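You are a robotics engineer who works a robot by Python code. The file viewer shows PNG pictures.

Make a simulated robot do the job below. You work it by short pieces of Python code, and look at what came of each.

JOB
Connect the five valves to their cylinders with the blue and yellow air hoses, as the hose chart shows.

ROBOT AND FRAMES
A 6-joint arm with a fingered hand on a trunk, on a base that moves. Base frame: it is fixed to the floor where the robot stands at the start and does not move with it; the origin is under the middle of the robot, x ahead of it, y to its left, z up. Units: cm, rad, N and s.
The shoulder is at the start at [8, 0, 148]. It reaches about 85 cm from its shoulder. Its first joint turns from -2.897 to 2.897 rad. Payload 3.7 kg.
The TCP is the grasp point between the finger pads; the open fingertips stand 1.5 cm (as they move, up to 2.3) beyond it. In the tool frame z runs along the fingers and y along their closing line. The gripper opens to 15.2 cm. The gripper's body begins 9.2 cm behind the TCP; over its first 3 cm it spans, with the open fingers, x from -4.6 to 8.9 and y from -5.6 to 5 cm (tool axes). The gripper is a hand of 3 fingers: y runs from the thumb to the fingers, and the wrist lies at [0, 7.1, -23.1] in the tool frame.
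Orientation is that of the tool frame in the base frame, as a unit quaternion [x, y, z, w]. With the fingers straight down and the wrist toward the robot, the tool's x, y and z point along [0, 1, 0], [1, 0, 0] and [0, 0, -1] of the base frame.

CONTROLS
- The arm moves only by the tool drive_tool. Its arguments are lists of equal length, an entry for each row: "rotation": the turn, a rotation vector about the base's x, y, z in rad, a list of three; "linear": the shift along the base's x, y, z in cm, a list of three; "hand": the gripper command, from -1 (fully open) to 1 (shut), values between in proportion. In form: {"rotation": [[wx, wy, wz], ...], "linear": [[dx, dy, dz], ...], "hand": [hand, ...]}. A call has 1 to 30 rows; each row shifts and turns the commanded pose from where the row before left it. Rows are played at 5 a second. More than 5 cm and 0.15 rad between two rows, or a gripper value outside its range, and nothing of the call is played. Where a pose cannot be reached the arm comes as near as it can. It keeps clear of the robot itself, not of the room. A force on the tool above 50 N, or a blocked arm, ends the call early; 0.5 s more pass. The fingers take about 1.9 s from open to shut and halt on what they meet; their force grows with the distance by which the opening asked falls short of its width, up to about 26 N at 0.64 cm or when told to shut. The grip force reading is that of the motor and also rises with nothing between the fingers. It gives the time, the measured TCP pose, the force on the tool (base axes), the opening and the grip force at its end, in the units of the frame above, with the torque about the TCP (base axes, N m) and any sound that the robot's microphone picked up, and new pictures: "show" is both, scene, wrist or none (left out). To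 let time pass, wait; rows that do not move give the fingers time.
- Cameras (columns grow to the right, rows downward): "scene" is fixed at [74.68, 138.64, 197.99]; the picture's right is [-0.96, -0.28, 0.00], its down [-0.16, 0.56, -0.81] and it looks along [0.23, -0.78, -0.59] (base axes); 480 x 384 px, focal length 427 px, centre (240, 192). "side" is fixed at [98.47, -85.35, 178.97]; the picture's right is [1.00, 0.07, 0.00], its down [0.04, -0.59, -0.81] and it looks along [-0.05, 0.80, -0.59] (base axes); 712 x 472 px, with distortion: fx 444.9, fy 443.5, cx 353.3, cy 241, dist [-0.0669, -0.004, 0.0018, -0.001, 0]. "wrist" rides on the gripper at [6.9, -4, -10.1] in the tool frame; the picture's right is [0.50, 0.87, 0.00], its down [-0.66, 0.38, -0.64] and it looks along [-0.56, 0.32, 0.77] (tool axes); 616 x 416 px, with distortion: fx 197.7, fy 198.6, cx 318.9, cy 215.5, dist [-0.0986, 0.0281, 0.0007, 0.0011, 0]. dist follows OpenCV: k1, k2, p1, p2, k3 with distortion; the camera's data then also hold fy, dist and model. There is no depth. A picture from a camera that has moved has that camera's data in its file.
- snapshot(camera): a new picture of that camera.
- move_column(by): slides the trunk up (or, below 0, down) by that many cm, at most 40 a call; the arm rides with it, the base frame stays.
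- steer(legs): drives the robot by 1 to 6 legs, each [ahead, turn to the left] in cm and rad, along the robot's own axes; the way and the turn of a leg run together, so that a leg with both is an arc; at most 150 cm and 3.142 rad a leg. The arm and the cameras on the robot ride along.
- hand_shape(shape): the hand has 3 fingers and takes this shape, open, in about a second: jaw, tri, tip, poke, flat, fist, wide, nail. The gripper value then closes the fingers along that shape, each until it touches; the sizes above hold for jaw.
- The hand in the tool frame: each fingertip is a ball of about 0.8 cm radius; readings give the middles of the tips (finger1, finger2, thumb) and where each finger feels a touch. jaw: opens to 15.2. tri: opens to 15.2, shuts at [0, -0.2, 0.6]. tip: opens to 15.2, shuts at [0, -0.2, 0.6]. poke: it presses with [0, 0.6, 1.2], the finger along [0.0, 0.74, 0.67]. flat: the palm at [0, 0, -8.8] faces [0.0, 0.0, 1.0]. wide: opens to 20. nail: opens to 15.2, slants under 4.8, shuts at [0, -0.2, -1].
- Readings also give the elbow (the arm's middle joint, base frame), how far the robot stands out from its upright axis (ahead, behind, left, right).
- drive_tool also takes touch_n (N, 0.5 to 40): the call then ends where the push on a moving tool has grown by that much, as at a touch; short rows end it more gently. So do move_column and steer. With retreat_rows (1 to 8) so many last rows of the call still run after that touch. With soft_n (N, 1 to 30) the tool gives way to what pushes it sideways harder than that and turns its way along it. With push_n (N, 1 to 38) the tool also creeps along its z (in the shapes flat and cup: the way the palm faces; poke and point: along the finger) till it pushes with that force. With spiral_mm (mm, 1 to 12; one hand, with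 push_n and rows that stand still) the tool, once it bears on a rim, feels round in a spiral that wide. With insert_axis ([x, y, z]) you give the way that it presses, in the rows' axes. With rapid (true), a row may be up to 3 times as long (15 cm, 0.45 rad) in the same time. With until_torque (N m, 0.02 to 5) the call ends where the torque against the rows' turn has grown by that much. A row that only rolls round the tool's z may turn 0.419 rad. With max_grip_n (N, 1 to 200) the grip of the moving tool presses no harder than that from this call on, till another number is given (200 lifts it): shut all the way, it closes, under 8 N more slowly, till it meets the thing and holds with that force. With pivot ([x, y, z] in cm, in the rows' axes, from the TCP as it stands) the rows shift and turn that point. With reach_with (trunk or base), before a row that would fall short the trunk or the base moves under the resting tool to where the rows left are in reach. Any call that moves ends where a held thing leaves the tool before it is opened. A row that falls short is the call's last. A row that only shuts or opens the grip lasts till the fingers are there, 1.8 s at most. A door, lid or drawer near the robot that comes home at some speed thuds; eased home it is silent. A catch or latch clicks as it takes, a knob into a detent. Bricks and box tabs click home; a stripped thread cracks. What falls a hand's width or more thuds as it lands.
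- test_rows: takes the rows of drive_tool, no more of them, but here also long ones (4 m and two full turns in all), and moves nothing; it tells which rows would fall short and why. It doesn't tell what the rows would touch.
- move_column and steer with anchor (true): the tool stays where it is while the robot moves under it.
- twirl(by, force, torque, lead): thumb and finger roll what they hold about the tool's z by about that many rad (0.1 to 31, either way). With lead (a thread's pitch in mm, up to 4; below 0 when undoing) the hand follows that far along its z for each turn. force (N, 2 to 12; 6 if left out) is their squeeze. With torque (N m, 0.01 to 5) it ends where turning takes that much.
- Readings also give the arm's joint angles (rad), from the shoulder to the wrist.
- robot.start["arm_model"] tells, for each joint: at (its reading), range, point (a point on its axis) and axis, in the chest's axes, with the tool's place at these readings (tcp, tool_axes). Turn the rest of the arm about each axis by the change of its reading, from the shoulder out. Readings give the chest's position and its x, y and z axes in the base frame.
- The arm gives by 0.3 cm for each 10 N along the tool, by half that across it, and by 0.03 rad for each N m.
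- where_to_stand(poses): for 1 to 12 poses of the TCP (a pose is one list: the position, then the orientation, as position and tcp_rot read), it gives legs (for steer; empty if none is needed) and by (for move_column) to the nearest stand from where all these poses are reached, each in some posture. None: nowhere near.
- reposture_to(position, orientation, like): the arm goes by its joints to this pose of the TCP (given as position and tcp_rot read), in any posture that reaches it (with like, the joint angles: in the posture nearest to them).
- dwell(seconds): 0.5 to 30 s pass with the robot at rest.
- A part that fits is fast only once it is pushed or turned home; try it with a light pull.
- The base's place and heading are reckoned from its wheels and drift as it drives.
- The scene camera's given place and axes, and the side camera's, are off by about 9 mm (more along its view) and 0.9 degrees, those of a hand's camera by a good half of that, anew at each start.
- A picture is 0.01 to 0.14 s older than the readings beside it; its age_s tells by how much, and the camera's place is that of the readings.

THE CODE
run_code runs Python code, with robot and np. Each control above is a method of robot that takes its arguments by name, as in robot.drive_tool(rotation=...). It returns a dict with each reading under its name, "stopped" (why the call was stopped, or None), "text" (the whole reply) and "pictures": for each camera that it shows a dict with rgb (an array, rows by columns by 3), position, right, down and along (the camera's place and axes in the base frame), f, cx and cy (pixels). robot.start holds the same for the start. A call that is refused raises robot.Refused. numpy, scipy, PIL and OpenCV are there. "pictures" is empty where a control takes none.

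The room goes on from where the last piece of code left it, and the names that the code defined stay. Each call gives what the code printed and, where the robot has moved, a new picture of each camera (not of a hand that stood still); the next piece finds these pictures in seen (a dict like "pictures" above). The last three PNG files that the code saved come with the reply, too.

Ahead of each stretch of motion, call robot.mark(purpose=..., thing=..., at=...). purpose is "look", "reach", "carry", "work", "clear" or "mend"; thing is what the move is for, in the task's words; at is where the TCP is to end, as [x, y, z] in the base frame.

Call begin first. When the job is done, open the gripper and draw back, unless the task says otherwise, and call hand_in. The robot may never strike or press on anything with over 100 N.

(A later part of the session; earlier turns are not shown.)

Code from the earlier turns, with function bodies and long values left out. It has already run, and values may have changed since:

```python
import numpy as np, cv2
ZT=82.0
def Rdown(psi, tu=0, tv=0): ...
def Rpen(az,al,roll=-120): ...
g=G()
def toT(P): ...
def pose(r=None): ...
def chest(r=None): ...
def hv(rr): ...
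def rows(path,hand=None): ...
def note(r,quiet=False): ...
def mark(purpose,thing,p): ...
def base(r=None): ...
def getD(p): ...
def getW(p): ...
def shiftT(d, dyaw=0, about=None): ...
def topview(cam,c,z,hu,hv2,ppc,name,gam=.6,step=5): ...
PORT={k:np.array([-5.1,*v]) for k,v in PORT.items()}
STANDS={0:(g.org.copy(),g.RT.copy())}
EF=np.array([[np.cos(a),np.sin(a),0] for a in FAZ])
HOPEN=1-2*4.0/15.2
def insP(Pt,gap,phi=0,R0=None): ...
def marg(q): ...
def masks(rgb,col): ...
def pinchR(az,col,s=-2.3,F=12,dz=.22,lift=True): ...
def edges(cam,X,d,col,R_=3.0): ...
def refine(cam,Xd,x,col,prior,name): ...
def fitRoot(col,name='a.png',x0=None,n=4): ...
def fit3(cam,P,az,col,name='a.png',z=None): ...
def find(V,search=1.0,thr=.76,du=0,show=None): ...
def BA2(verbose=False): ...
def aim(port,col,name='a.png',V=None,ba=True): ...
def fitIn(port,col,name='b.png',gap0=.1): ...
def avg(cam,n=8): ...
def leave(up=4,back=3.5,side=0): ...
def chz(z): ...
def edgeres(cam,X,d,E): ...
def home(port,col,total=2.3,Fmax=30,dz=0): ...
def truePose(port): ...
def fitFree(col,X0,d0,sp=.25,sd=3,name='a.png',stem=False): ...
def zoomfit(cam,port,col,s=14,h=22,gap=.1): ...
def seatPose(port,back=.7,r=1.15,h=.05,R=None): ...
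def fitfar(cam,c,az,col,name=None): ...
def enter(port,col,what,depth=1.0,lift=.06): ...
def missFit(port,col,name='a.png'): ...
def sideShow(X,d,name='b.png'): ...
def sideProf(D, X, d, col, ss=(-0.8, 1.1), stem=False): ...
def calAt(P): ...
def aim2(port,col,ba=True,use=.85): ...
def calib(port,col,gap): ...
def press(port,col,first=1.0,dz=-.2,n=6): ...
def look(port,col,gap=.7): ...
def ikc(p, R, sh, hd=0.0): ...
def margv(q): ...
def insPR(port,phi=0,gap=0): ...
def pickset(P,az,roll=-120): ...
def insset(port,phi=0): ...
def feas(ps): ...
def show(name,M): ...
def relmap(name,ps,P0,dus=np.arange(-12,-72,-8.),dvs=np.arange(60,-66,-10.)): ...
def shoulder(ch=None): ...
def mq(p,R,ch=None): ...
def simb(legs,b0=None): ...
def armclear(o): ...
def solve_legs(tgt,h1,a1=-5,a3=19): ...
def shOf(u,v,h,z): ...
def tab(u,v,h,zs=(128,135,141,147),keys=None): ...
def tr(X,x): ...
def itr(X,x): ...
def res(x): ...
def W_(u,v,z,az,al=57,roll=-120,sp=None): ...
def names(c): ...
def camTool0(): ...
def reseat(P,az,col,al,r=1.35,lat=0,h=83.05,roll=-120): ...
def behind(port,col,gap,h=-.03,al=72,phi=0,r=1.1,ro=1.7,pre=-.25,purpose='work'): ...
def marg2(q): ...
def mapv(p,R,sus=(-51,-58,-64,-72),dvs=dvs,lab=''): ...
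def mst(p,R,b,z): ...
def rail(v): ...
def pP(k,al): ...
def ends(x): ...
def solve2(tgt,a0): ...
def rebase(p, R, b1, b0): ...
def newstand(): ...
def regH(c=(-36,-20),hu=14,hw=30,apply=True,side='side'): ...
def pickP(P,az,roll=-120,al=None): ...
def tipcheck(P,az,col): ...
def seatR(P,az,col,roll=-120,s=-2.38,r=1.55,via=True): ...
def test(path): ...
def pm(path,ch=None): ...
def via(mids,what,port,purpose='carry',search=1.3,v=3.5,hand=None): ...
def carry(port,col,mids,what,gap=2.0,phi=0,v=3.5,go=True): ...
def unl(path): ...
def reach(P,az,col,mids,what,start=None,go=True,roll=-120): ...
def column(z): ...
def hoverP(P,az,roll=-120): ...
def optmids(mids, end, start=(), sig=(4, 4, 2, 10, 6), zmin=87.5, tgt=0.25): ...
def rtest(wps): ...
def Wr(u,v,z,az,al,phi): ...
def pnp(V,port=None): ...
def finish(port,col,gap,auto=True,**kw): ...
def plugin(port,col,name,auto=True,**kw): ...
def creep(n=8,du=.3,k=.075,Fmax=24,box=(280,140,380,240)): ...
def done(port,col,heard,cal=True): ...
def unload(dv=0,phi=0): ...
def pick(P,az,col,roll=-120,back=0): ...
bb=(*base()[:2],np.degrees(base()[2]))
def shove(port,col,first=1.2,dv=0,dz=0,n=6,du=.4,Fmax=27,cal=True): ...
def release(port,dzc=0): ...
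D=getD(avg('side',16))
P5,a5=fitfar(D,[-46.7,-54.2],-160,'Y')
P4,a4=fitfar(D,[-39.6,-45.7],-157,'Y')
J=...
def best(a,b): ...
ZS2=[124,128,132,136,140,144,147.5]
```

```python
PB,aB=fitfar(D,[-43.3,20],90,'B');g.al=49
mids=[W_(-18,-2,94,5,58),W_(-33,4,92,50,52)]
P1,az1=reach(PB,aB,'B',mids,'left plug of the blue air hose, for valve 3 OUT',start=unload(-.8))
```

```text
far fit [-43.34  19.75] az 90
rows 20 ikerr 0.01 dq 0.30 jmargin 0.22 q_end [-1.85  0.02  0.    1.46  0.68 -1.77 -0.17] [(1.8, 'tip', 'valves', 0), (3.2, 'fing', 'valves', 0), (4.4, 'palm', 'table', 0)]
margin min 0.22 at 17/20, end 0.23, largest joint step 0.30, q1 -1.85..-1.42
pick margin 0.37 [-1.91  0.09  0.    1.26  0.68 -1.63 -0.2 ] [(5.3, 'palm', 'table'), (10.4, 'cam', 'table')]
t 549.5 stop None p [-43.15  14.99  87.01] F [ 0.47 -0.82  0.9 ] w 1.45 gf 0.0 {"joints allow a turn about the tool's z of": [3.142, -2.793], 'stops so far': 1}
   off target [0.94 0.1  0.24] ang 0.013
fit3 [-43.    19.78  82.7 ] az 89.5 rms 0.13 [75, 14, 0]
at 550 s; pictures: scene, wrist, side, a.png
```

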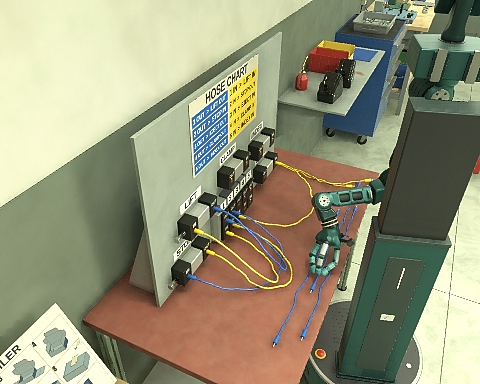

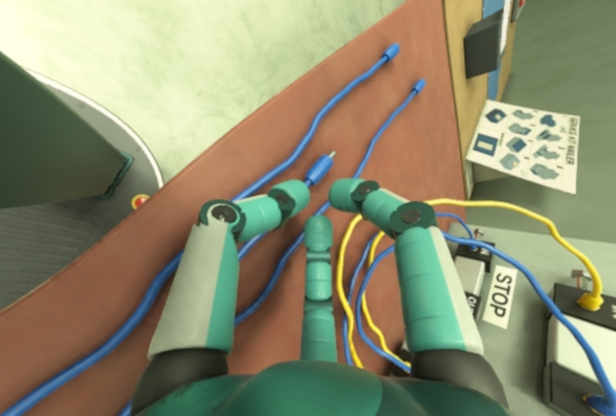

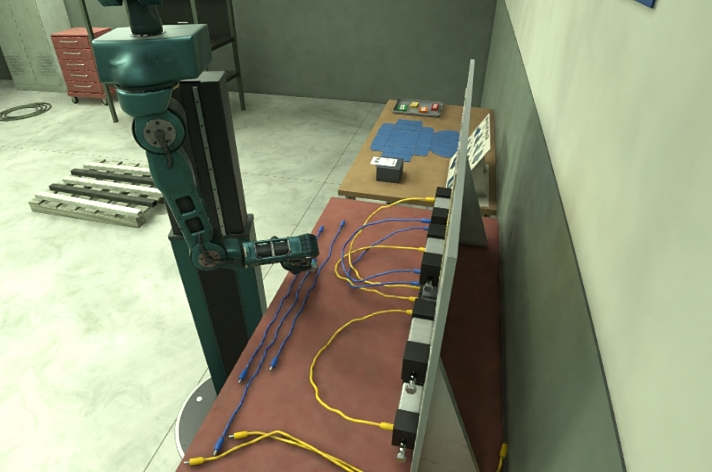

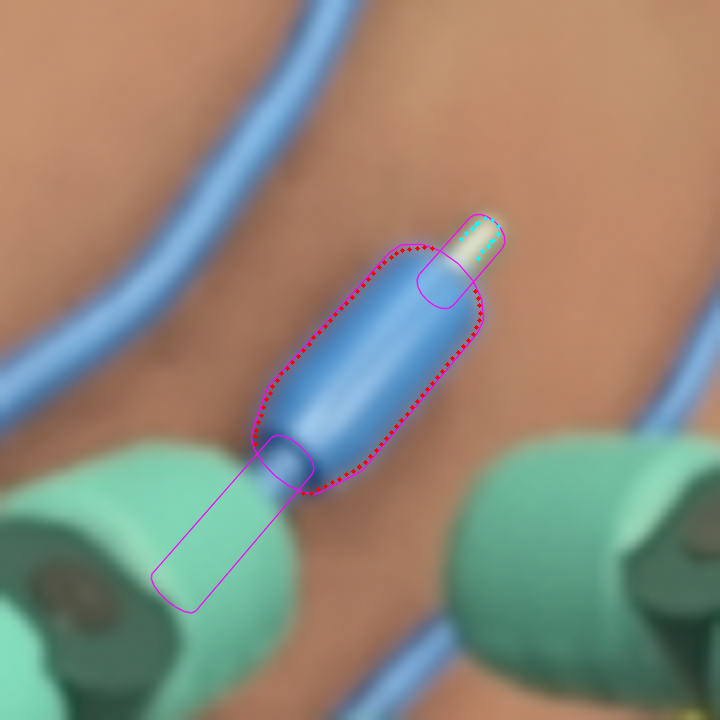

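```python
okp=pick(P1,az1,'B')
if okp and g.rms<.5:
    mids=[W_(-43,27.5,88,88,51),W_(-40,25,99,72,53),W_(-31,11,101,38,53),W_(-21,2,98.5,10,53)]
    carry('3OUT','B',mids,'blue air hose to valve 3 OUT')
    D=getD(avg('side',12));topview(D,[-33,-22],82.4,20,40,14,'c.png')
```

```text
rows 6 ikerr 0.01 dq 0.06 jmargin 0.26 q_end [-1.92  0.09  0.    1.26  0.68 -1.62 -0.19] [(5.5, 'palm', 'table', 6), (10.5, 'cam', 'table', 6), (10.7, 'flange', 'table', 6)]
   r [1.71 1.55 1.5 ] z [0.62 0.47 0.66] touch [None, None, [-0.53, -1.65, 1.6]]
fit3 [-43.    19.81  82.7 ] az 89.3 rms 0.22 [52, 18, 5]
pinch s -2.50 lat 0.14 h [83.13 82.96]
t 553.4 stop None p [-43.01  17.46  83.83] F [ 0.16 -0.27  4.1 ] w 0.02 gf 5.0 {'mean force': [-0.44, -0.12, 4.6], 'touch': [[0.42, 0.17, 1.33], None, None], "joints allow a turn about the tool's z of": [3.142, -2.793], 'stops so far': 1}
[[0.57, 0.4, 0.61], [-0.98, 0.5, 0.8], [-0.02, -0.79, 0.81]] [83.96 82.86 82.99]
t 554.2 stop None p [-43.14  17.57  84.68] F [0.37 0.18 0.  ] w 0.02 gf 4.9 {"joints allow a turn about the tool's z of": [3.142, -2.793], 'stops so far': 1}
[[0.45, 0.28, 0.63], [-0.87, 0.49, 0.69], [-0.02, -0.79, 0.81]]
root: ahead 0.83 lat -0.08 up -0.22 yaw 1.0 pitch 5.5 rms 0.29 [47, 17, 0] tip [2.01 1.28 4.78]
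(array([0.57, 0.5 , 2.73]), array([0.55, 0.3 , 0.78])) 0.2875851989753669
rows 22 ikerr 0.00 dq 0.22 jmargin 0.34 q_end [-1.58  0.17  0.    1.5   0.47 -1.07  1.  ] [(5.0, 'tip', 'valves', 22), (5.7, 'fing', 'valves', 22), (6.1, 'palm', 'table', 0)]
margin min 0.08 at 4/22, end 0.62, largest joint step 0.22, q1 -2.12..-1.58
t 558.9 stop None p [-12.15   0.24  93.6 ] F [ 1.23  0.45 -0.5 ] w 0.02 gf 5.1 {"joints allow a turn about the tool's z of": [1.222, -4.712], 'stops so far': 1}
   off target [ 0.2  -0.05  0.1 ] ang 0.009
[[0.45, 0.28, 0.63], [-0.87, 0.49, 0.69], [-0.02, -0.79, 0.81]]
root: ahead 0.75 lat -0.04 up -0.12 yaw 1.6 pitch 6.4 rms 0.18 [44, 18, 0] tip [2.12 1.25 4.63]
['3OUT', '4OUT', 'INDEX OUT'] [0.  0.4 0.1] shift [ 0.02 -0.04  0.01] tip [-7.16  0.17 92.56] dir [1.   0.01 0.02] to hole [ 2.06 -0.07 -0.18]
side: body -0.17 (122) stem -0.53 (129) cal -0.01 -> -0.19 True
=> e [ 1.93  0.02 -0.05] dir [ 1. -0. -0.]
at 559 s; pictures: scene, wrist, side, a.png, b.png, c.png
```

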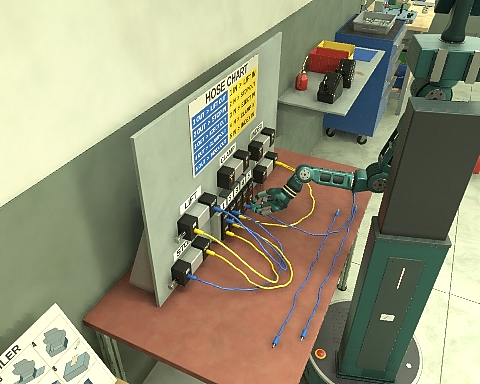

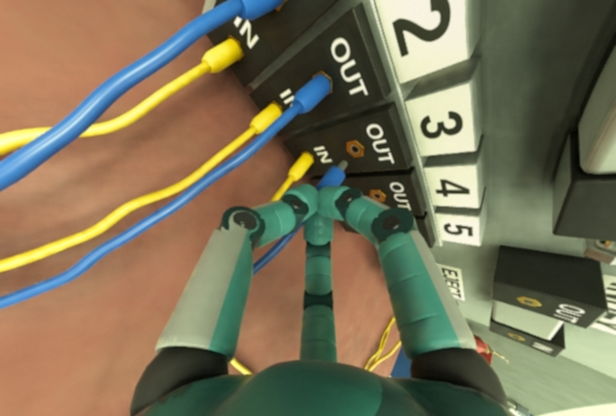

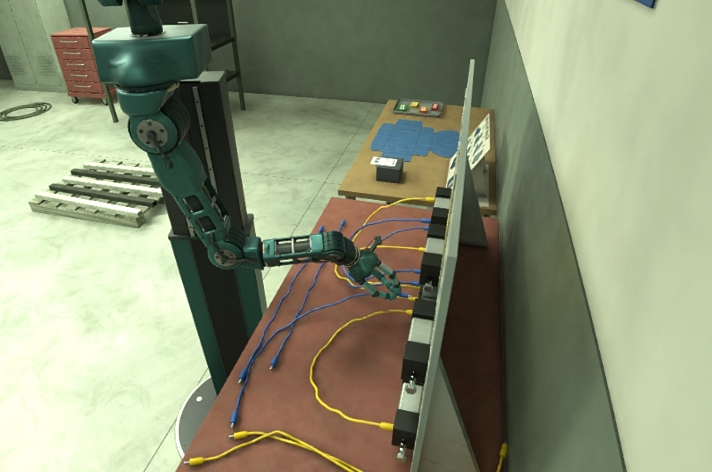

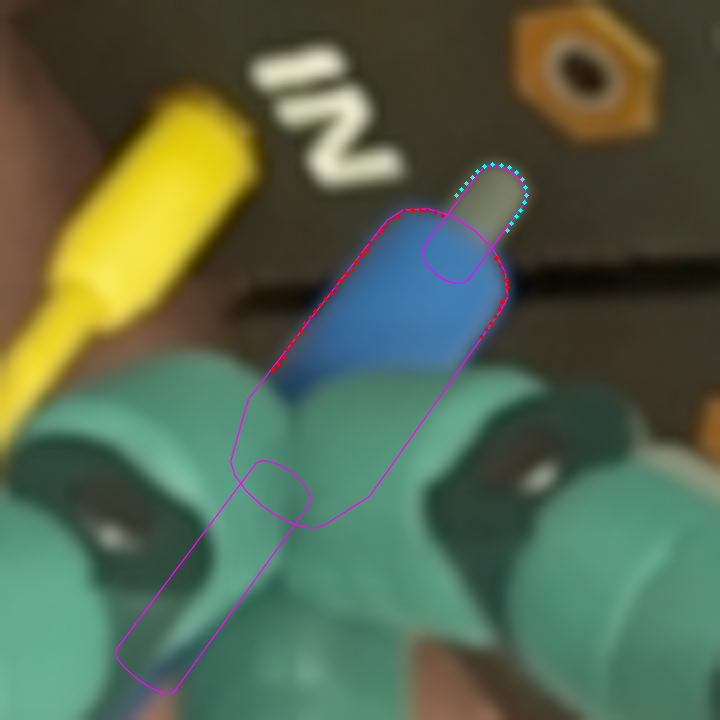

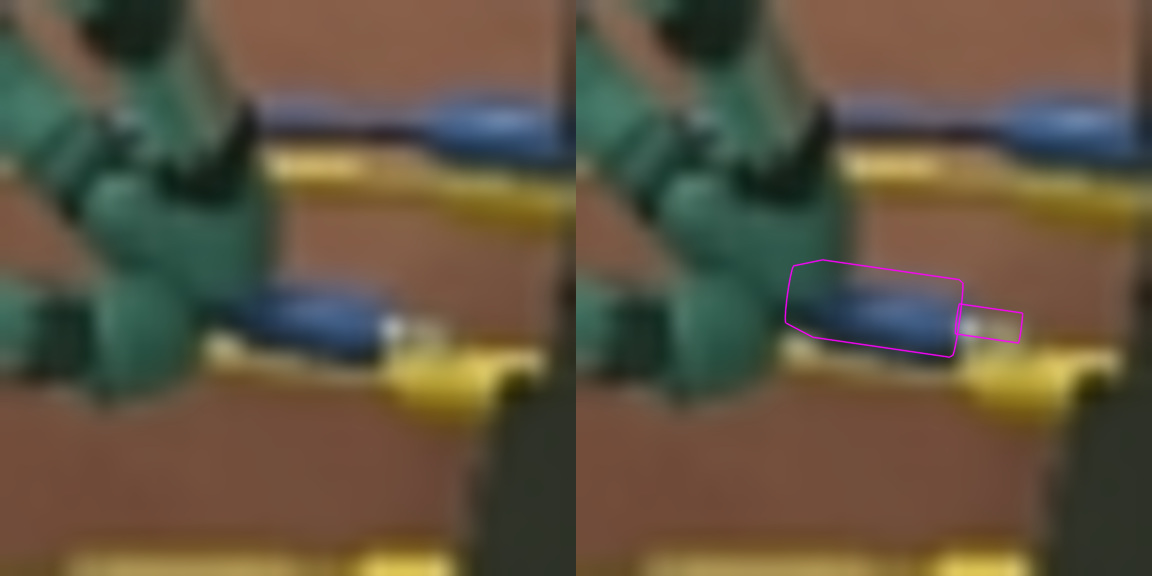

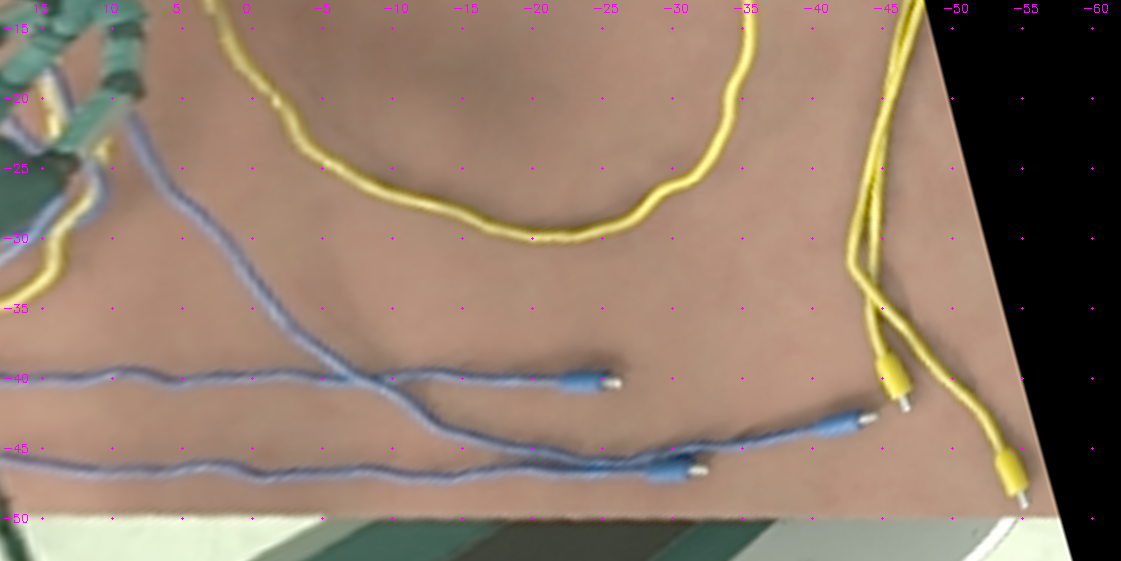

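```python
plugin('3OUT','B','blue air hose',al=71)
```

```text
entered F [-4.7  0.1  0.2] None [[0.45, 0.28, 0.63], [-0.87, 0.49, 0.69], [-0.02, -0.79, 0.81]]
front gap 0.54 [-0. -0.] [ 0.5 -0.3] 0
step [-0.42 -0.24 -0.57] turn [-0.01 -0.34  0.02] (0.44, array([-1.59,  0.12,  0.  ,  1.32,  0.64, -0.59,  0.59]))
[(1.6, 'tip', 'valves'), (3.0, 'fing', 'valves'), (6.9, 'tip', 'panel')]
[-4.6  -0.03  0.75] [-0.2 -0.1  0.3] 5.2 [[0.49, 0.29, 0.29], [-0.91, 0.5, 0.57], [0.03, -1.1, 0.61]]
free fit [ 0.01 -0.05  0.03] [ 0.7 -0.3]
tips rel. rear [[-0.72, 0.01, 1.03], [-0.81, -0.87, -0.11], [-0.78, 0.98, -0.12]] dir [ 1.    0.01 -0.01] rear-port [-3.54 -0.07  0.04] side 0.08 (132) cal -0.01
[-9.31 -0.06 92.98] [-11.2   0.5   1.3] 5.3 [[0.54, 0.32, 0.38], [-0.91, 0.5, 0.57], [0.01, -1.11, 0.55]] [True, False, True] None None
[-9.24  0.01 93.  ] [-12.9   0.3   0.6] 4.5 [[0.61, 0.27, 0.36], [-0.91, 0.5, 0.57], [0.01, -1.11, 0.55]] [True, False, True] None None
[-8.85  0.11 93.15] [-12.    0.6   0.9] 5.0 [[0.62, 0.29, 0.48], [-0.91, 0.5, 0.57], [0.01, -1.11, 0.55]] [True, True, True] snap None
front gap -0.11 [-0.14  0.05] [ 0.3 -0.3] 1
side offset in hole 0.08 (109), predicted -0.01
LATCHED 3OUT 11 ['1IN', '1OUT', '2IN', '2OUT', '3IN', '3OUT', 'EJECT IN', 'LIFT IN', 'LIFT OUT', 'STOP IN', 'STOP OUT']
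at 568 s; pictures: scene, wrist, side, a.png, c.png, b.png
```

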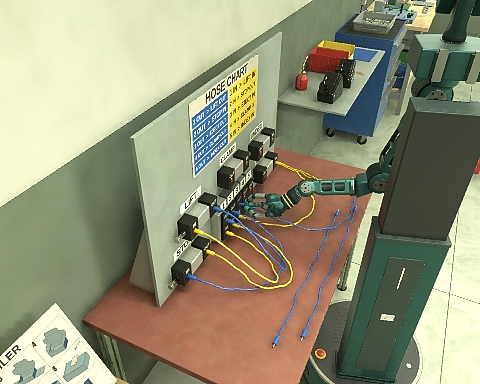

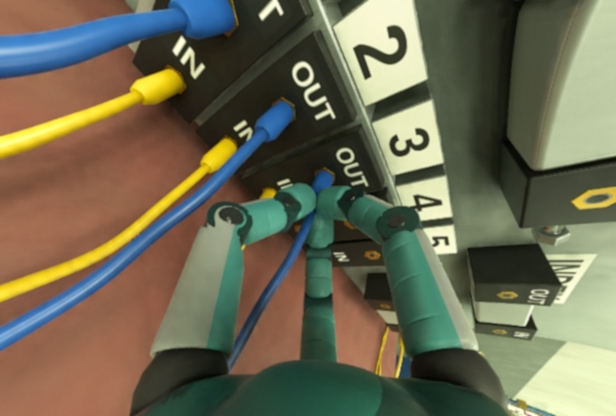

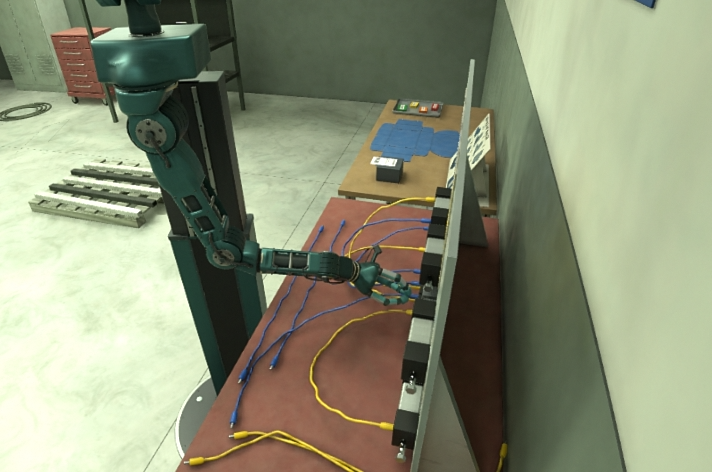

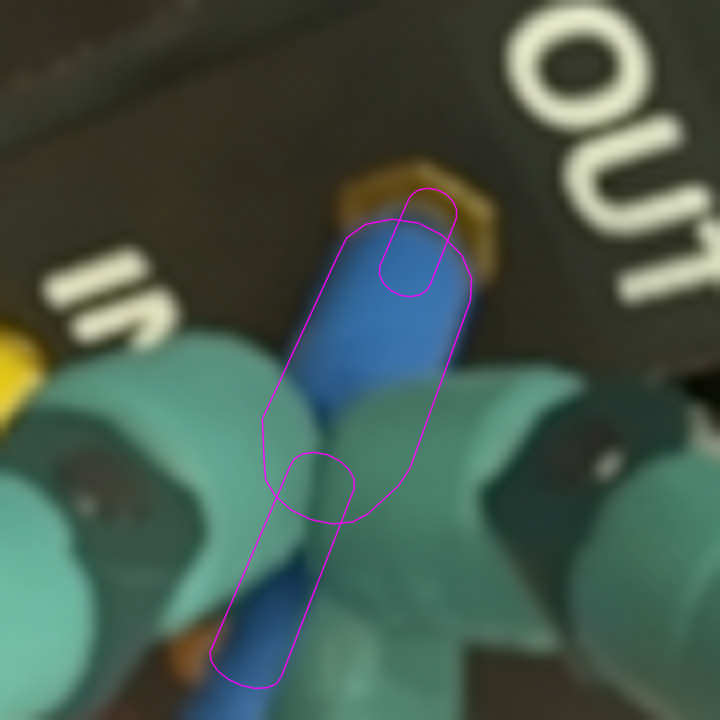

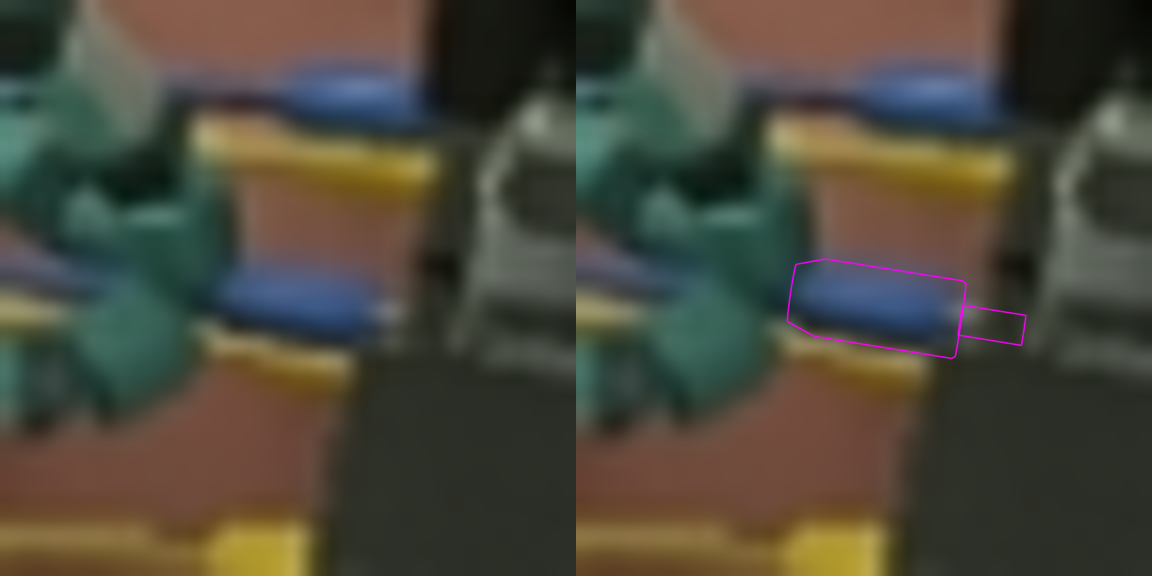

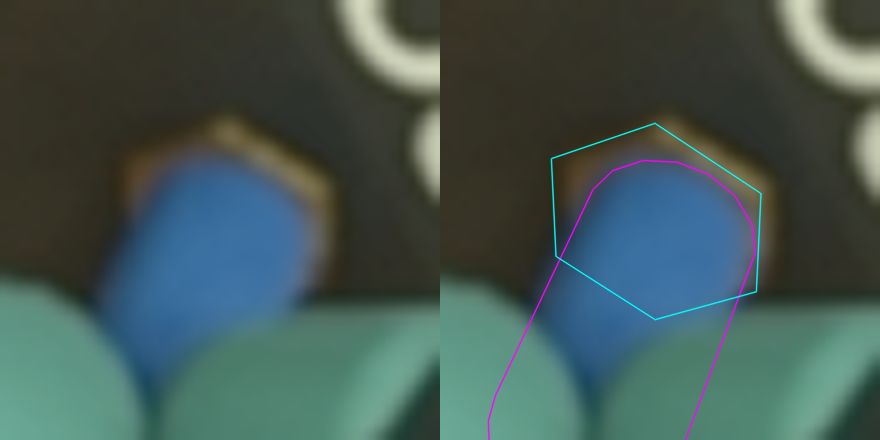

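```python
D=getD(avg('side',12));PB,aB=fitfar(D,[-43.2,-41.7],-79,'B');g.al=51
mids=[W_(-17,-6,98,-12,58),W_(-31,-24,93,-50,53)]
P1,az1=reach(PB,aB,'B',mids,'right plug of the blue air hose, for EJECT OUT',start=unload(-.5))
```

```text
far fit [-43.26 -41.9 ] az -78
rows 21 ikerr 0.01 dq 0.20 jmargin 0.53 q_end [-0.63 -0.52  0.    1.87  0.26 -0.63  1.34] [(1.6, 'tip', 'valves', 0), (3.1, 'fing', 'valves', 0), (6.9, 'tip', 'panel', 0)]
margin min 0.44 at 0/21, end 0.48, largest joint step 0.20, q1 -1.59..-0.64
pick margin 0.45 [-0.5  -0.43  0.    1.71  0.44 -0.6   1.09] [(5.0, 'palm', 'table'), (10.2, 'cam', 'table')]
t 571.6 stop None p [-40.66 -34.14  88.86] F [ 0.29  0.06 -0.9 ] w 1.69 gf 0.0 {'out of reach, approached as far as the arm can': "row 18 (row 18: the arm would meet the robot's body; short by 1.6 cm and 0.035 rad)", "joints allow a turn about the tool's z of": [0.349, -5.411], 'stops so far': 1}
   off target [4.37 2.91 2.18] ang 0.129
fit3 [-42.88 -41.88  82.7 ] az -77.9 rms 0.61 [7, 0, 20]
at 572 s; pictures: scene, wrist, side, a.png
```

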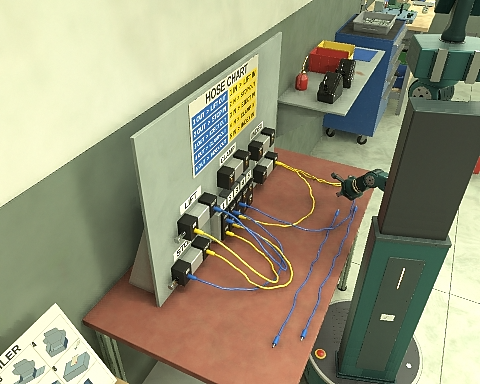

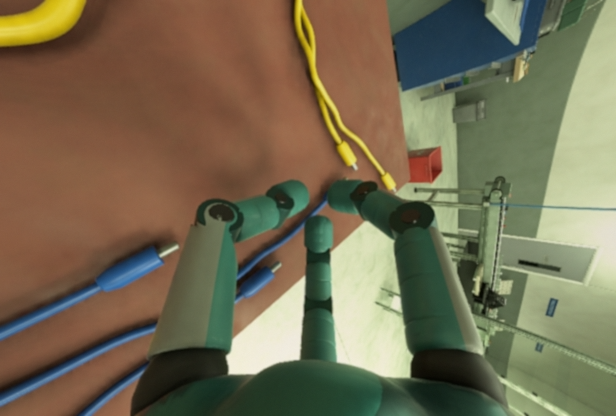

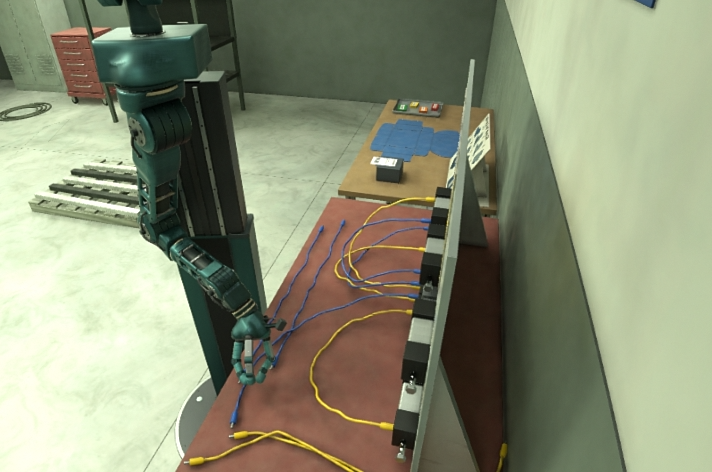

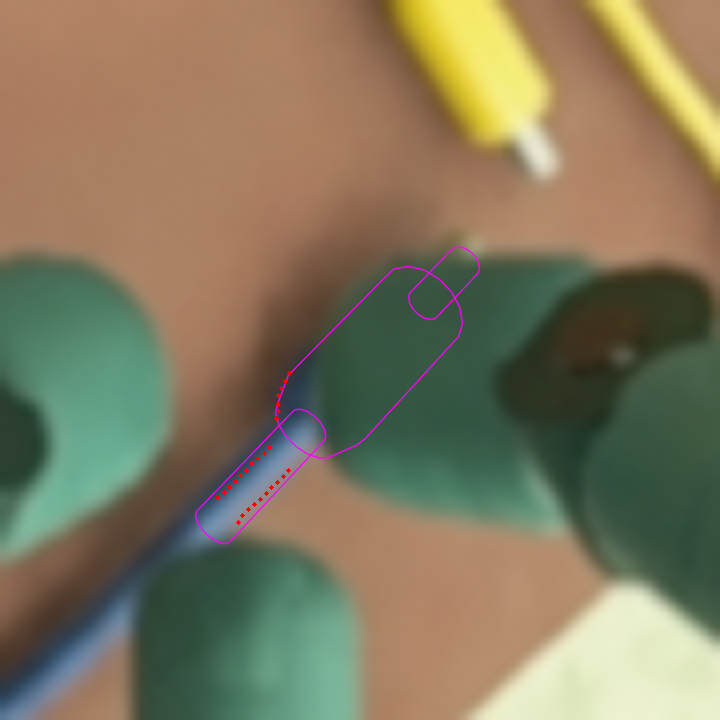

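```python
print(g.r['joint angles'],g.r['elbow'],(toT(np.array(g.r['elbow']))-chest()[0])@chest()[1])
def elb(q): 
    return 8+34.3*np.sin(q[...,1]+.1022)*np.cos(q[...,0]),-34.3*np.sin(q[...,1]+.1022)*np.sin(q[...,0])
print(elb(np.array(g.r['joint angles'])))
def mall(q):
    x,y=elb(q);return np.minimum.reduce([marg2(q),2.23-abs(q[...,0]),np.where(abs(y)<18,(x-1.)/15,1)])
g.al=49
J={'B2R':[pickP(PB,aB),hoverP(PB,aB)],'EO':[pP('EJECT OUT',53),pP('EJECT OUT',71)],'Y5A':[pickP(P5,a5)],'Y4A':[pickP(P4,a4)],'II':[pP('INDEX IN',53),pP('INDEX IN',71)],'IO':[pP('INDEX OUT',53),pP('INDEX OUT',71)],'CI':[pP('CLAMP IN',53),pP('CLAMP IN',71)],'CO':[pP('CLAMP OUT',53)],'5I':[pP('5IN',53),pP('5IN',71)],'5O':[pP('5OUT',53),pP('5OUT',71)],
'YB':[pickP([-30,-55],-60),hoverP([-30,-55],-60)],'B3R':[pickP([-40,-24.3],-90),hoverP([-40,-24.3],-90)],'B1R':[pickP([-46.4,-30],-90),hoverP([-46.4,-30],-90)],'B3L':[pickP([-38,30],90),hoverP([-38,30],90)],'B1L':[pickP([-46.4,39.4],90),hoverP([-46.4,39.4],90)]}
ZS2=np.arange(116,148,1.5)
def evalb(b):
    sh=np.c_[np.full(len(ZS2),b[0]+8*np.cos(np.radians(b[2]))),np.full(len(ZS2),b[1]+8*np.sin(np.radians(b[2]))),ZS2];out={}
    for k,ps in J.items():
        m=np.min([mall(ikc(p,R,sh,np.radians(b[2]))) for p,R in ps],0);i=m.argmax();out[k]=(round(float(m[i]),2),ZS2[i])
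    return out
L=[]
for u in np.arange(-76,-62,2.):
    for v in np.arange(-8,13,2.):
        for h in (-80,-72,-64,-56,-48):
            o=evalb((u,v,h));L.append((min(a[0] for k,a in o.items() if k!='Y4A'),o['Y4A'][0],u,v,h))
L.sort(key=lambda a:-min(a[0],a[1]+.1))
for a in L[:8]: print(np.round(a,2))
print({k:'%.2f/%d'%a for k,a in evalb(L[0][2:]).items()})
```

```text
[-0.848, -0.525, 0.0, 1.953, 0.15, -0.688, 1.501] [34.4, 10.04, 113.21] [ -1.36 -10.54 -31.31]
(np.float64(-1.3096132765202864), np.float64(-10.554788335064432))
[  0.21   0.13 -74.     8.   -48.  ]
[  0.21   0.1  -76.    -4.   -56.  ]
[  0.22   0.1  -76.    -2.   -56.  ]
[  0.2   0.1 -76.    2.  -56. ]
[  0.2    0.11 -74.     4.   -64.  ]
[  0.2    0.12 -72.     8.   -72.  ]
[  0.2    0.16 -70.    10.   -72.  ]
[  0.2    0.09 -76.    -8.   -56.  ]
{'B2R': '0.72/143', 'EO': '0.37/128', 'Y5A': '0.27/116', 'Y4A': '0.13/116', 'II': '0.21/129', 'IO': '0.42/147', 'CI': '0.37/147', 'CO': '0.50/147', '5I': '0.62/135', '5O': '0.61/141', 'YB': '0.57/128', 'B3R': '0.38/147', 'B1R': '0.21/128', 'B3L': '0.22/147', 'B1L': '0.34/147'}
at 572 s; pictures: none, as the robot has not moved
```

```python
def mall(q):
    x,y=elb(q);return np.minimum.reduce([marg2(q),2.23-abs(q[...,0]),np.where(abs(y)<18,(x+1.)/15,1)])
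for a,t in [(-13,0),(-16,0),(-16,.1),(-16,.2),(-19,0),(-19,.12),(-14,.3)]:
    o=simb([(a,t)]);b=(o[-1,0],o[-1,1],np.degrees(o[-1,2]));print('   ',a,t,{k:'%.2f/%d'%a for k,a in evalb(b).items()})
```

```text
end -68.3 3.4 -73 deg; column-table 5.0; leg 55.5
    -13 0 {'B2R': '0.48/147', 'EO': '0.48/137', 'Y5A': '0.35/116', 'Y4A': '0.20/116', 'II': '0.39/147', 'IO': '0.34/147', 'CI': '0.38/147', 'CO': '0.54/147', '5I': '0.69/138', '5O': '0.70/146', 'YB': '0.70/135', 'B3R': '0.42/135', 'B1R': '0.17/147', 'B3L': '0.30/147', 'B1L': '0.17/138'}
end -69.2 6.2 -73 deg; column-table 5.0; leg 55.6
    -16 0 {'B2R': '0.64/146', 'EO': '0.43/134', 'Y5A': '0.33/116', 'Y4A': '0.18/116', 'II': '0.33/143', 'IO': '0.36/147', 'CI': '0.37/147', 'CO': '0.51/147', '5I': '0.66/138', '5O': '0.67/144', 'YB': '0.65/132', 'B3R': '0.45/143', 'B1R': '0.20/147', 'B3L': '0.25/147', 'B1L': '0.24/143'}
end -69.9 6.0 -67 deg; column-table 5.1; leg 55.6
    -16 0.1 {'B2R': '0.64/146', 'EO': '0.43/134', 'Y5A': '0.33/116', 'Y4A': '0.18/116', 'II': '0.33/143', 'IO': '0.36/147', 'CI': '0.37/147', 'CO': '0.51/147', '5I': '0.66/138', '5O': '0.67/144', 'YB': '0.65/132', 'B3R': '0.43/144', 'B1R': '0.17/147', 'B3L': '0.25/147', 'B1L': '0.34/146'}
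end -70.7 5.7 -61 deg; column-table 5.1; leg 55.6
    -16 0.2 {'B2R': '0.64/146', 'EO': '0.43/134', 'Y5A': '0.33/116', 'Y4A': '0.18/116', 'II': '0.32/143', 'IO': '0.36/147', 'CI': '0.37/147', 'CO': '0.51/147', '5I': '0.66/138', '5O': '0.67/144', 'YB': '0.66/132', 'B3R': '0.41/146', 'B1R': '0.14/147', 'B3L': '0.25/147', 'B1L': '0.41/147'}
end -70.1 9.1 -73 deg; column-table 5.1; leg 55.8
    -19 0 {'B2R': '0.77/141', 'EO': '0.41/131', 'Y5A': '0.30/116', 'Y4A': '0.16/116', 'II': '0.26/135', 'IO': '0.38/147', 'CI': '0.36/147', 'CO': '0.49/147', '5I': '0.62/137', '5O': '0.63/143', 'YB': '0.59/129', 'B3R': '0.48/144', 'B1R': '0.29/147', 'B3L': '0.21/147', 'B1L': '0.32/147'}
end -71.1 8.7 -66 deg; column-table 5.1; leg 55.8
    -19 0.12 {'B2R': '0.78/141', 'EO': '0.41/131', 'Y5A': '0.29/116', 'Y4A': '0.15/116', 'II': '0.24/135', 'IO': '0.39/147', 'CI': '0.36/147', 'CO': '0.50/147', '5I': '0.61/137', '5O': '0.63/143', 'YB': '0.59/129', 'B3R': '0.46/144', 'B1R': '0.27/147', 'B3L': '0.22/147', 'B1L': '0.35/147'}
end -70.5 3.5 -55 deg; column-table 5.2; leg 55.5
    -14 0.3 {'B2R': '0.55/147', 'EO': '0.49/137', 'Y5A': '0.34/116', 'Y4A': '0.20/116', 'II': '0.37/146', 'IO': '0.34/147', 'CI': '0.37/147', 'CO': '0.52/147', '5I': '0.68/138', '5O': '0.67/144', 'YB': '0.67/135', 'B3R': '0.36/144', 'B1R': '0.06/126', 'B3L': '0.28/147', 'B1L': '0.45/147'}
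at 572 s; pictures: none, as the robot has not moved
```

```python
def test(path):
    pm(path);rot,lin,h=rows(path);t=robot.test_rows(rotation=rot[:30].tolist(),linear=lin[:30].tolist(),hand=h[:30].tolist())['text'];print(t.split('\n')[0]);return g.pm>.03 and t.startswith('every')
mark('reach','right plug of the blue air hose, for EJECT OUT',pickP(PB,aB)[0])
r=robot.steer(legs=[[-17,.03]],anchor=True);note(r);print(base(),pose()[0]);newstand()
regH((-38,-35),13,22,apply=False)
```

```text
t 572.1 stop None p [-40.65 -34.11  88.86] F [ 0.04 -0.71  0.  ] w 1.69 gf 0.1 {'stops so far': 1, 'cut short': 'leg 1'}
[-64.38  -9.02  -1.27] [-40.65 -34.11  88.86]
shift [-0.36  0.29] yaw 0.31 deg score 0.35
at 572 s; pictures: scene, wrist, side
```

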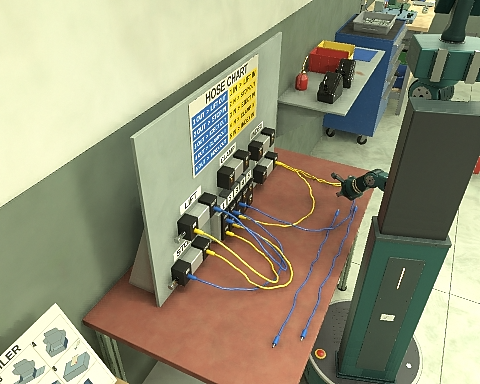

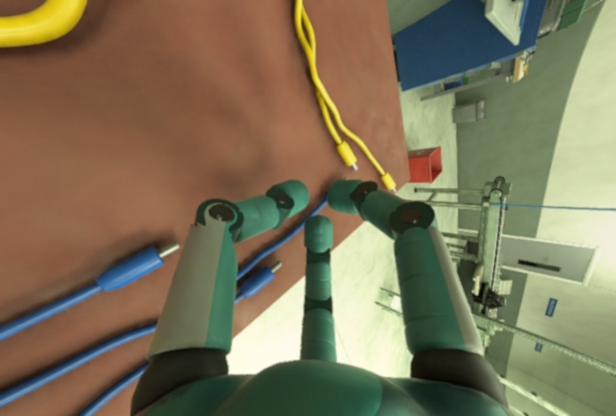

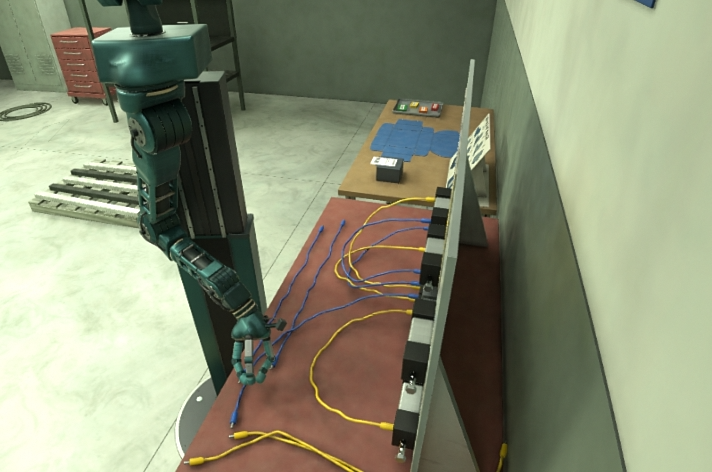

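```python
print(r['text'][-300:])
r=robot.steer(legs=[[-17,.03]]);note(r);print(base(),pose()[0])
x=regH((-42,-22),10,22,apply=False)
cam=getW(avg('wrist',4));topview(cam,[-38,-25],82.4,14,25,20,'a.png');D=getD(avg('side',12));topview(D,[-38,-25],82.4,14,25,20,'b.png')
```

```text
: [34.4, 10.04, 113.21]
trunk travel left (down, up): [-80.6, 3.4]
robot x, y, heading: [44.99, 9.88, -1.464]
stands out: [33.7, 26.8, 30.4, 30.4]
chest position: [45.02, 9.77, 144.52]
chest axes: [[0.1028, -0.9947, 0.0001], [0.9947, 0.1028, 0.0], [0.0, 0.0001, 1.0]]
stops so far: 1
cut short: leg 1
t 573.8 stop None p [-45.18 -17.46  88.79] F [ 0.67 -0.27 -0.6 ] w 1.69 gf 0.0 {'stops so far': 1}
[-69.71   6.76  -1.24] [-45.18 -17.46  88.79]
shift [-0.15  0.6 ] yaw -0.00 deg score 0.37
at 574 s; pictures: scene, wrist, side, a.png, b.png
```

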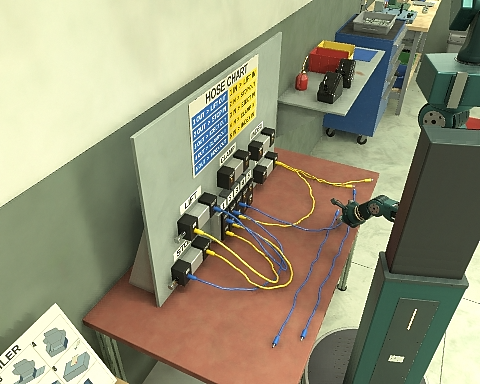

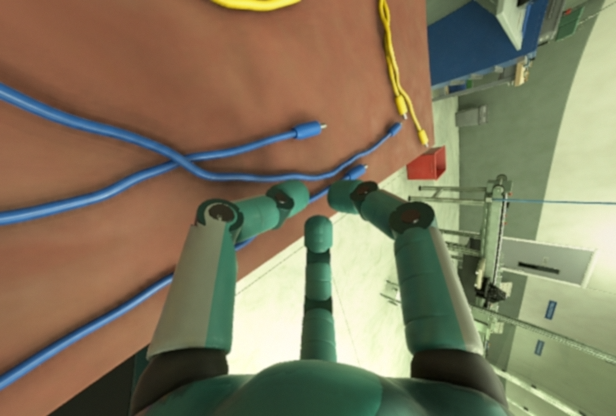

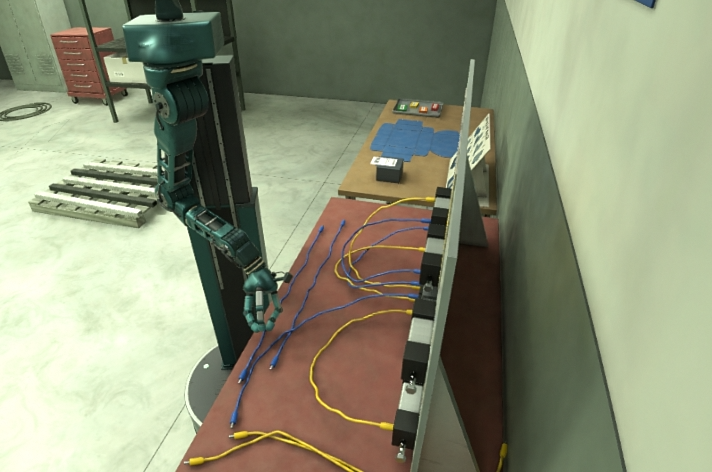

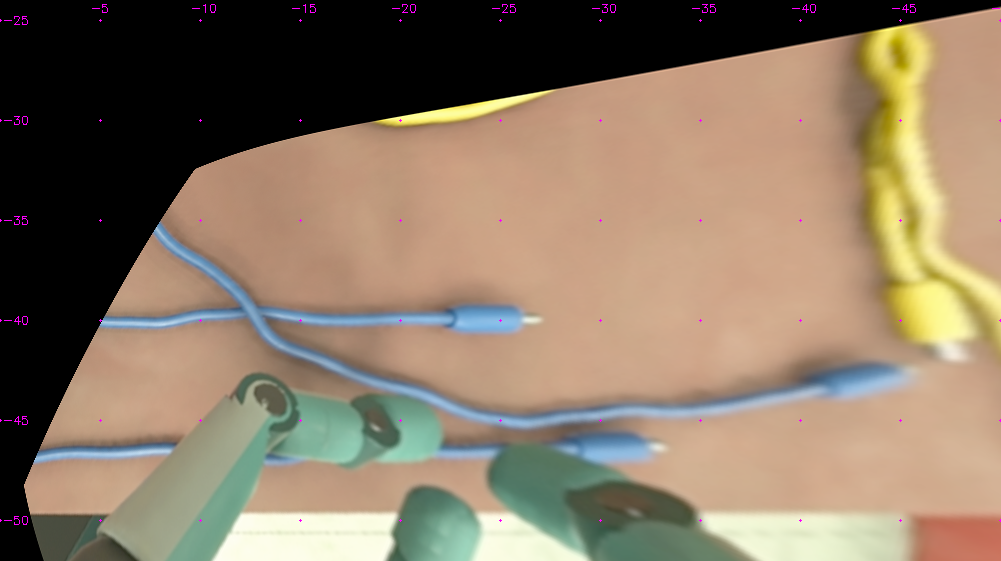

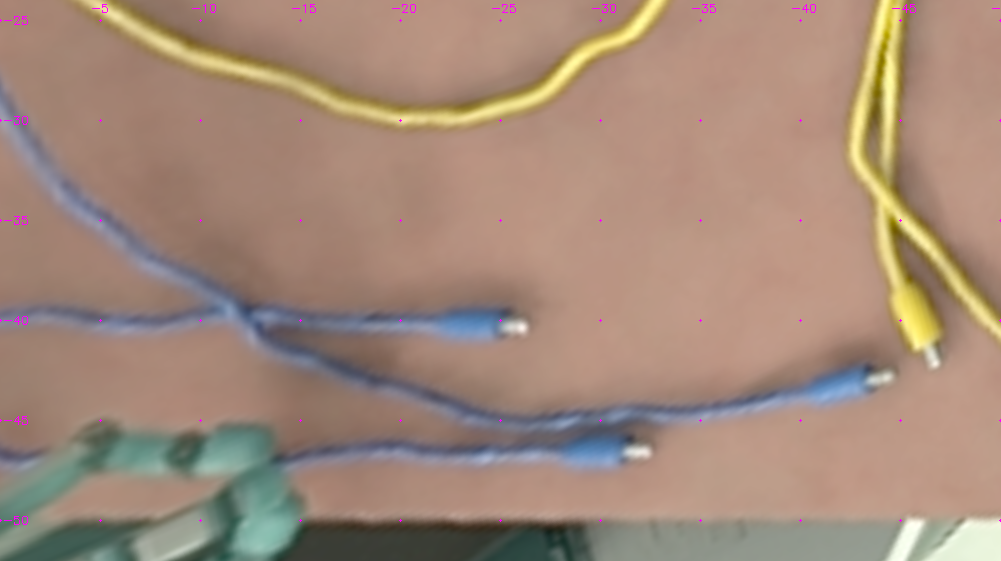

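```python
shiftT([.15,.35],0,[-40,-25]);STANDS[g.stand]=(g.org.copy(),g.RT.copy());g.al=51;g.hb=3.6
P1,az1=reach(PB,aB,'B',[W_(-43.5,-27,88.3,-73,51)],'right plug of the blue air hose, for EJECT OUT',start=[])
bb=(*base()[:2],np.degrees(base()[2]))
for z in (128,132,136,140,144.5): print(z,mst(*pP('EJECT OUT',53),bb,z),mst(*pP('EJECT OUT',71),bb,z),mst(*insP(PORT['EJECT OUT']+[-1,0,1.2],2),bb,z))
```

```text
rows 9 ikerr 0.01 dq 0.17 jmargin 0.62 q_end [-0.2  -0.09  0.    1.56  0.54 -0.9   0.88] [(8.0, 'palm', 'table', 9), (13.1, 'cam', 'table', 9), (13.1, 'flange', 'table', 9)]
margin min 0.54 at 0/9, end 0.75, largest joint step 0.17, q1 -0.85..-0.20
would fall short: row 1, 2, 3, 4, 5, 6, 7, 8, 9 (row 1: the arm would meet the robot's body; short by 1.1 cm and 0.0 rad; another posture of the arm reaches the last pose; with reach_with the robot looks for a place from which the rows are in reach)
pick margin 0.66 [-0.17  0.01  0.    1.33  0.61 -0.81  0.76] [(5.0, 'palm', 'table'), (10.2, 'cam', 'table')]
128 0.28 0.47 0.13
132 0.39 0.56 0.23
136 0.32 0.28 0.33
140 -0.13 -0.17 0.46
144.5 -0.3 -0.37 -0.01
at 574 s; pictures: scene, wrist, side
```

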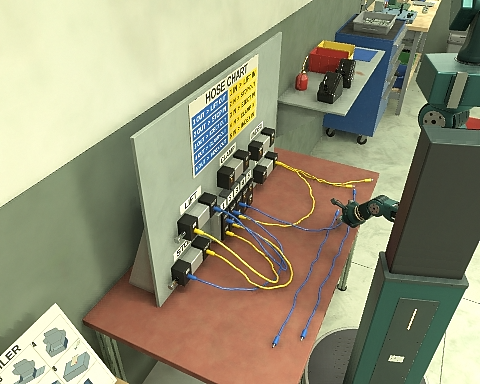

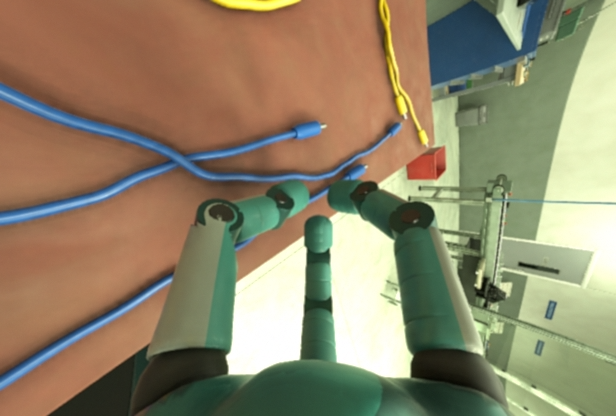

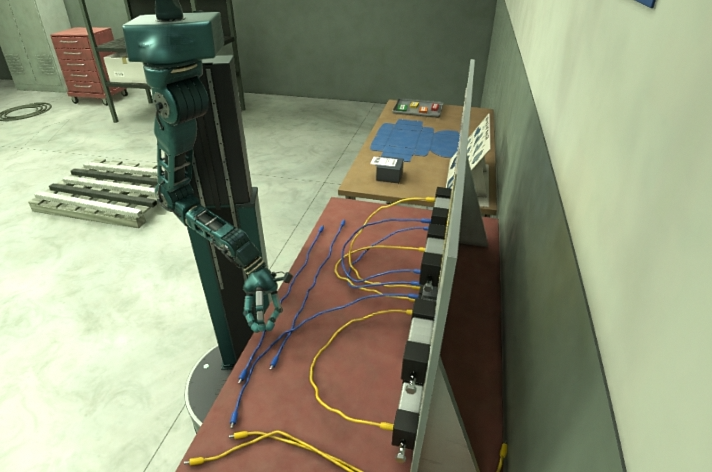

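```python
def pm(path,ch=None):
    P=np.array(path[0]);R=np.array(path[1]);q=ikc(P,R,shoulder(ch),base()[2]);m=np.minimum(margv(q),2.2-abs(q[:,0]));j=np.abs(np.diff(q,axis=0)).max();x,y=elb(q)
    print('margin min %.2f at %d/%d, end %.2f, largest joint step %.2f, q1 %.2f..%.2f, elbow x %.1f'%(m.min(),m.argmin(),len(m)-1,m[-1],j,q[:,0].min(),q[:,0].max(),x[1:].min()));g.pm=m[1:].min() if j<.6 else -1;return g.pm
P1,az1=reach(PB,aB,'B',[W_(-41.2,-20.5,88.2,-74,51),W_(-41.5,-28,87.6,-77,51)],'right plug of the blue air hose, for EJECT OUT',start=[])
```

```text
rows 9 ikerr 0.01 dq 0.19 jmargin 0.63 q_end [-0.2  -0.09  0.    1.56  0.54 -0.9   0.88] [(8.0, 'palm', 'table', 8), (13.1, 'cam', 'table', 8), (13.1, 'flange', 'table', 9)]
margin min 0.54 at 0/9, end 0.75, largest joint step 0.19, q1 -0.87..-0.20, elbow x -0.3
every row is in reach
pick margin 0.66 [-0.17  0.01  0.    1.33  0.61 -0.81  0.76] [(5.0, 'palm', 'table'), (10.2, 'cam', 'table')]
t 576.0 stop None p [-44.35 -36.75  86.89] F [-0.1  -0.02 -0.2 ] w 1.69 gf 0.1 {"joints allow a turn about the tool's z of": [0.873, -4.712], 'stops so far': 1}
   off target [-0.01  0.14  0.08] ang 0.008
fit3 [-42.8  -41.52  82.7 ] az -77.9 rms 0.12 [75, 13, 8]
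at 576 s; pictures: scene, wrist, side, a.png
```

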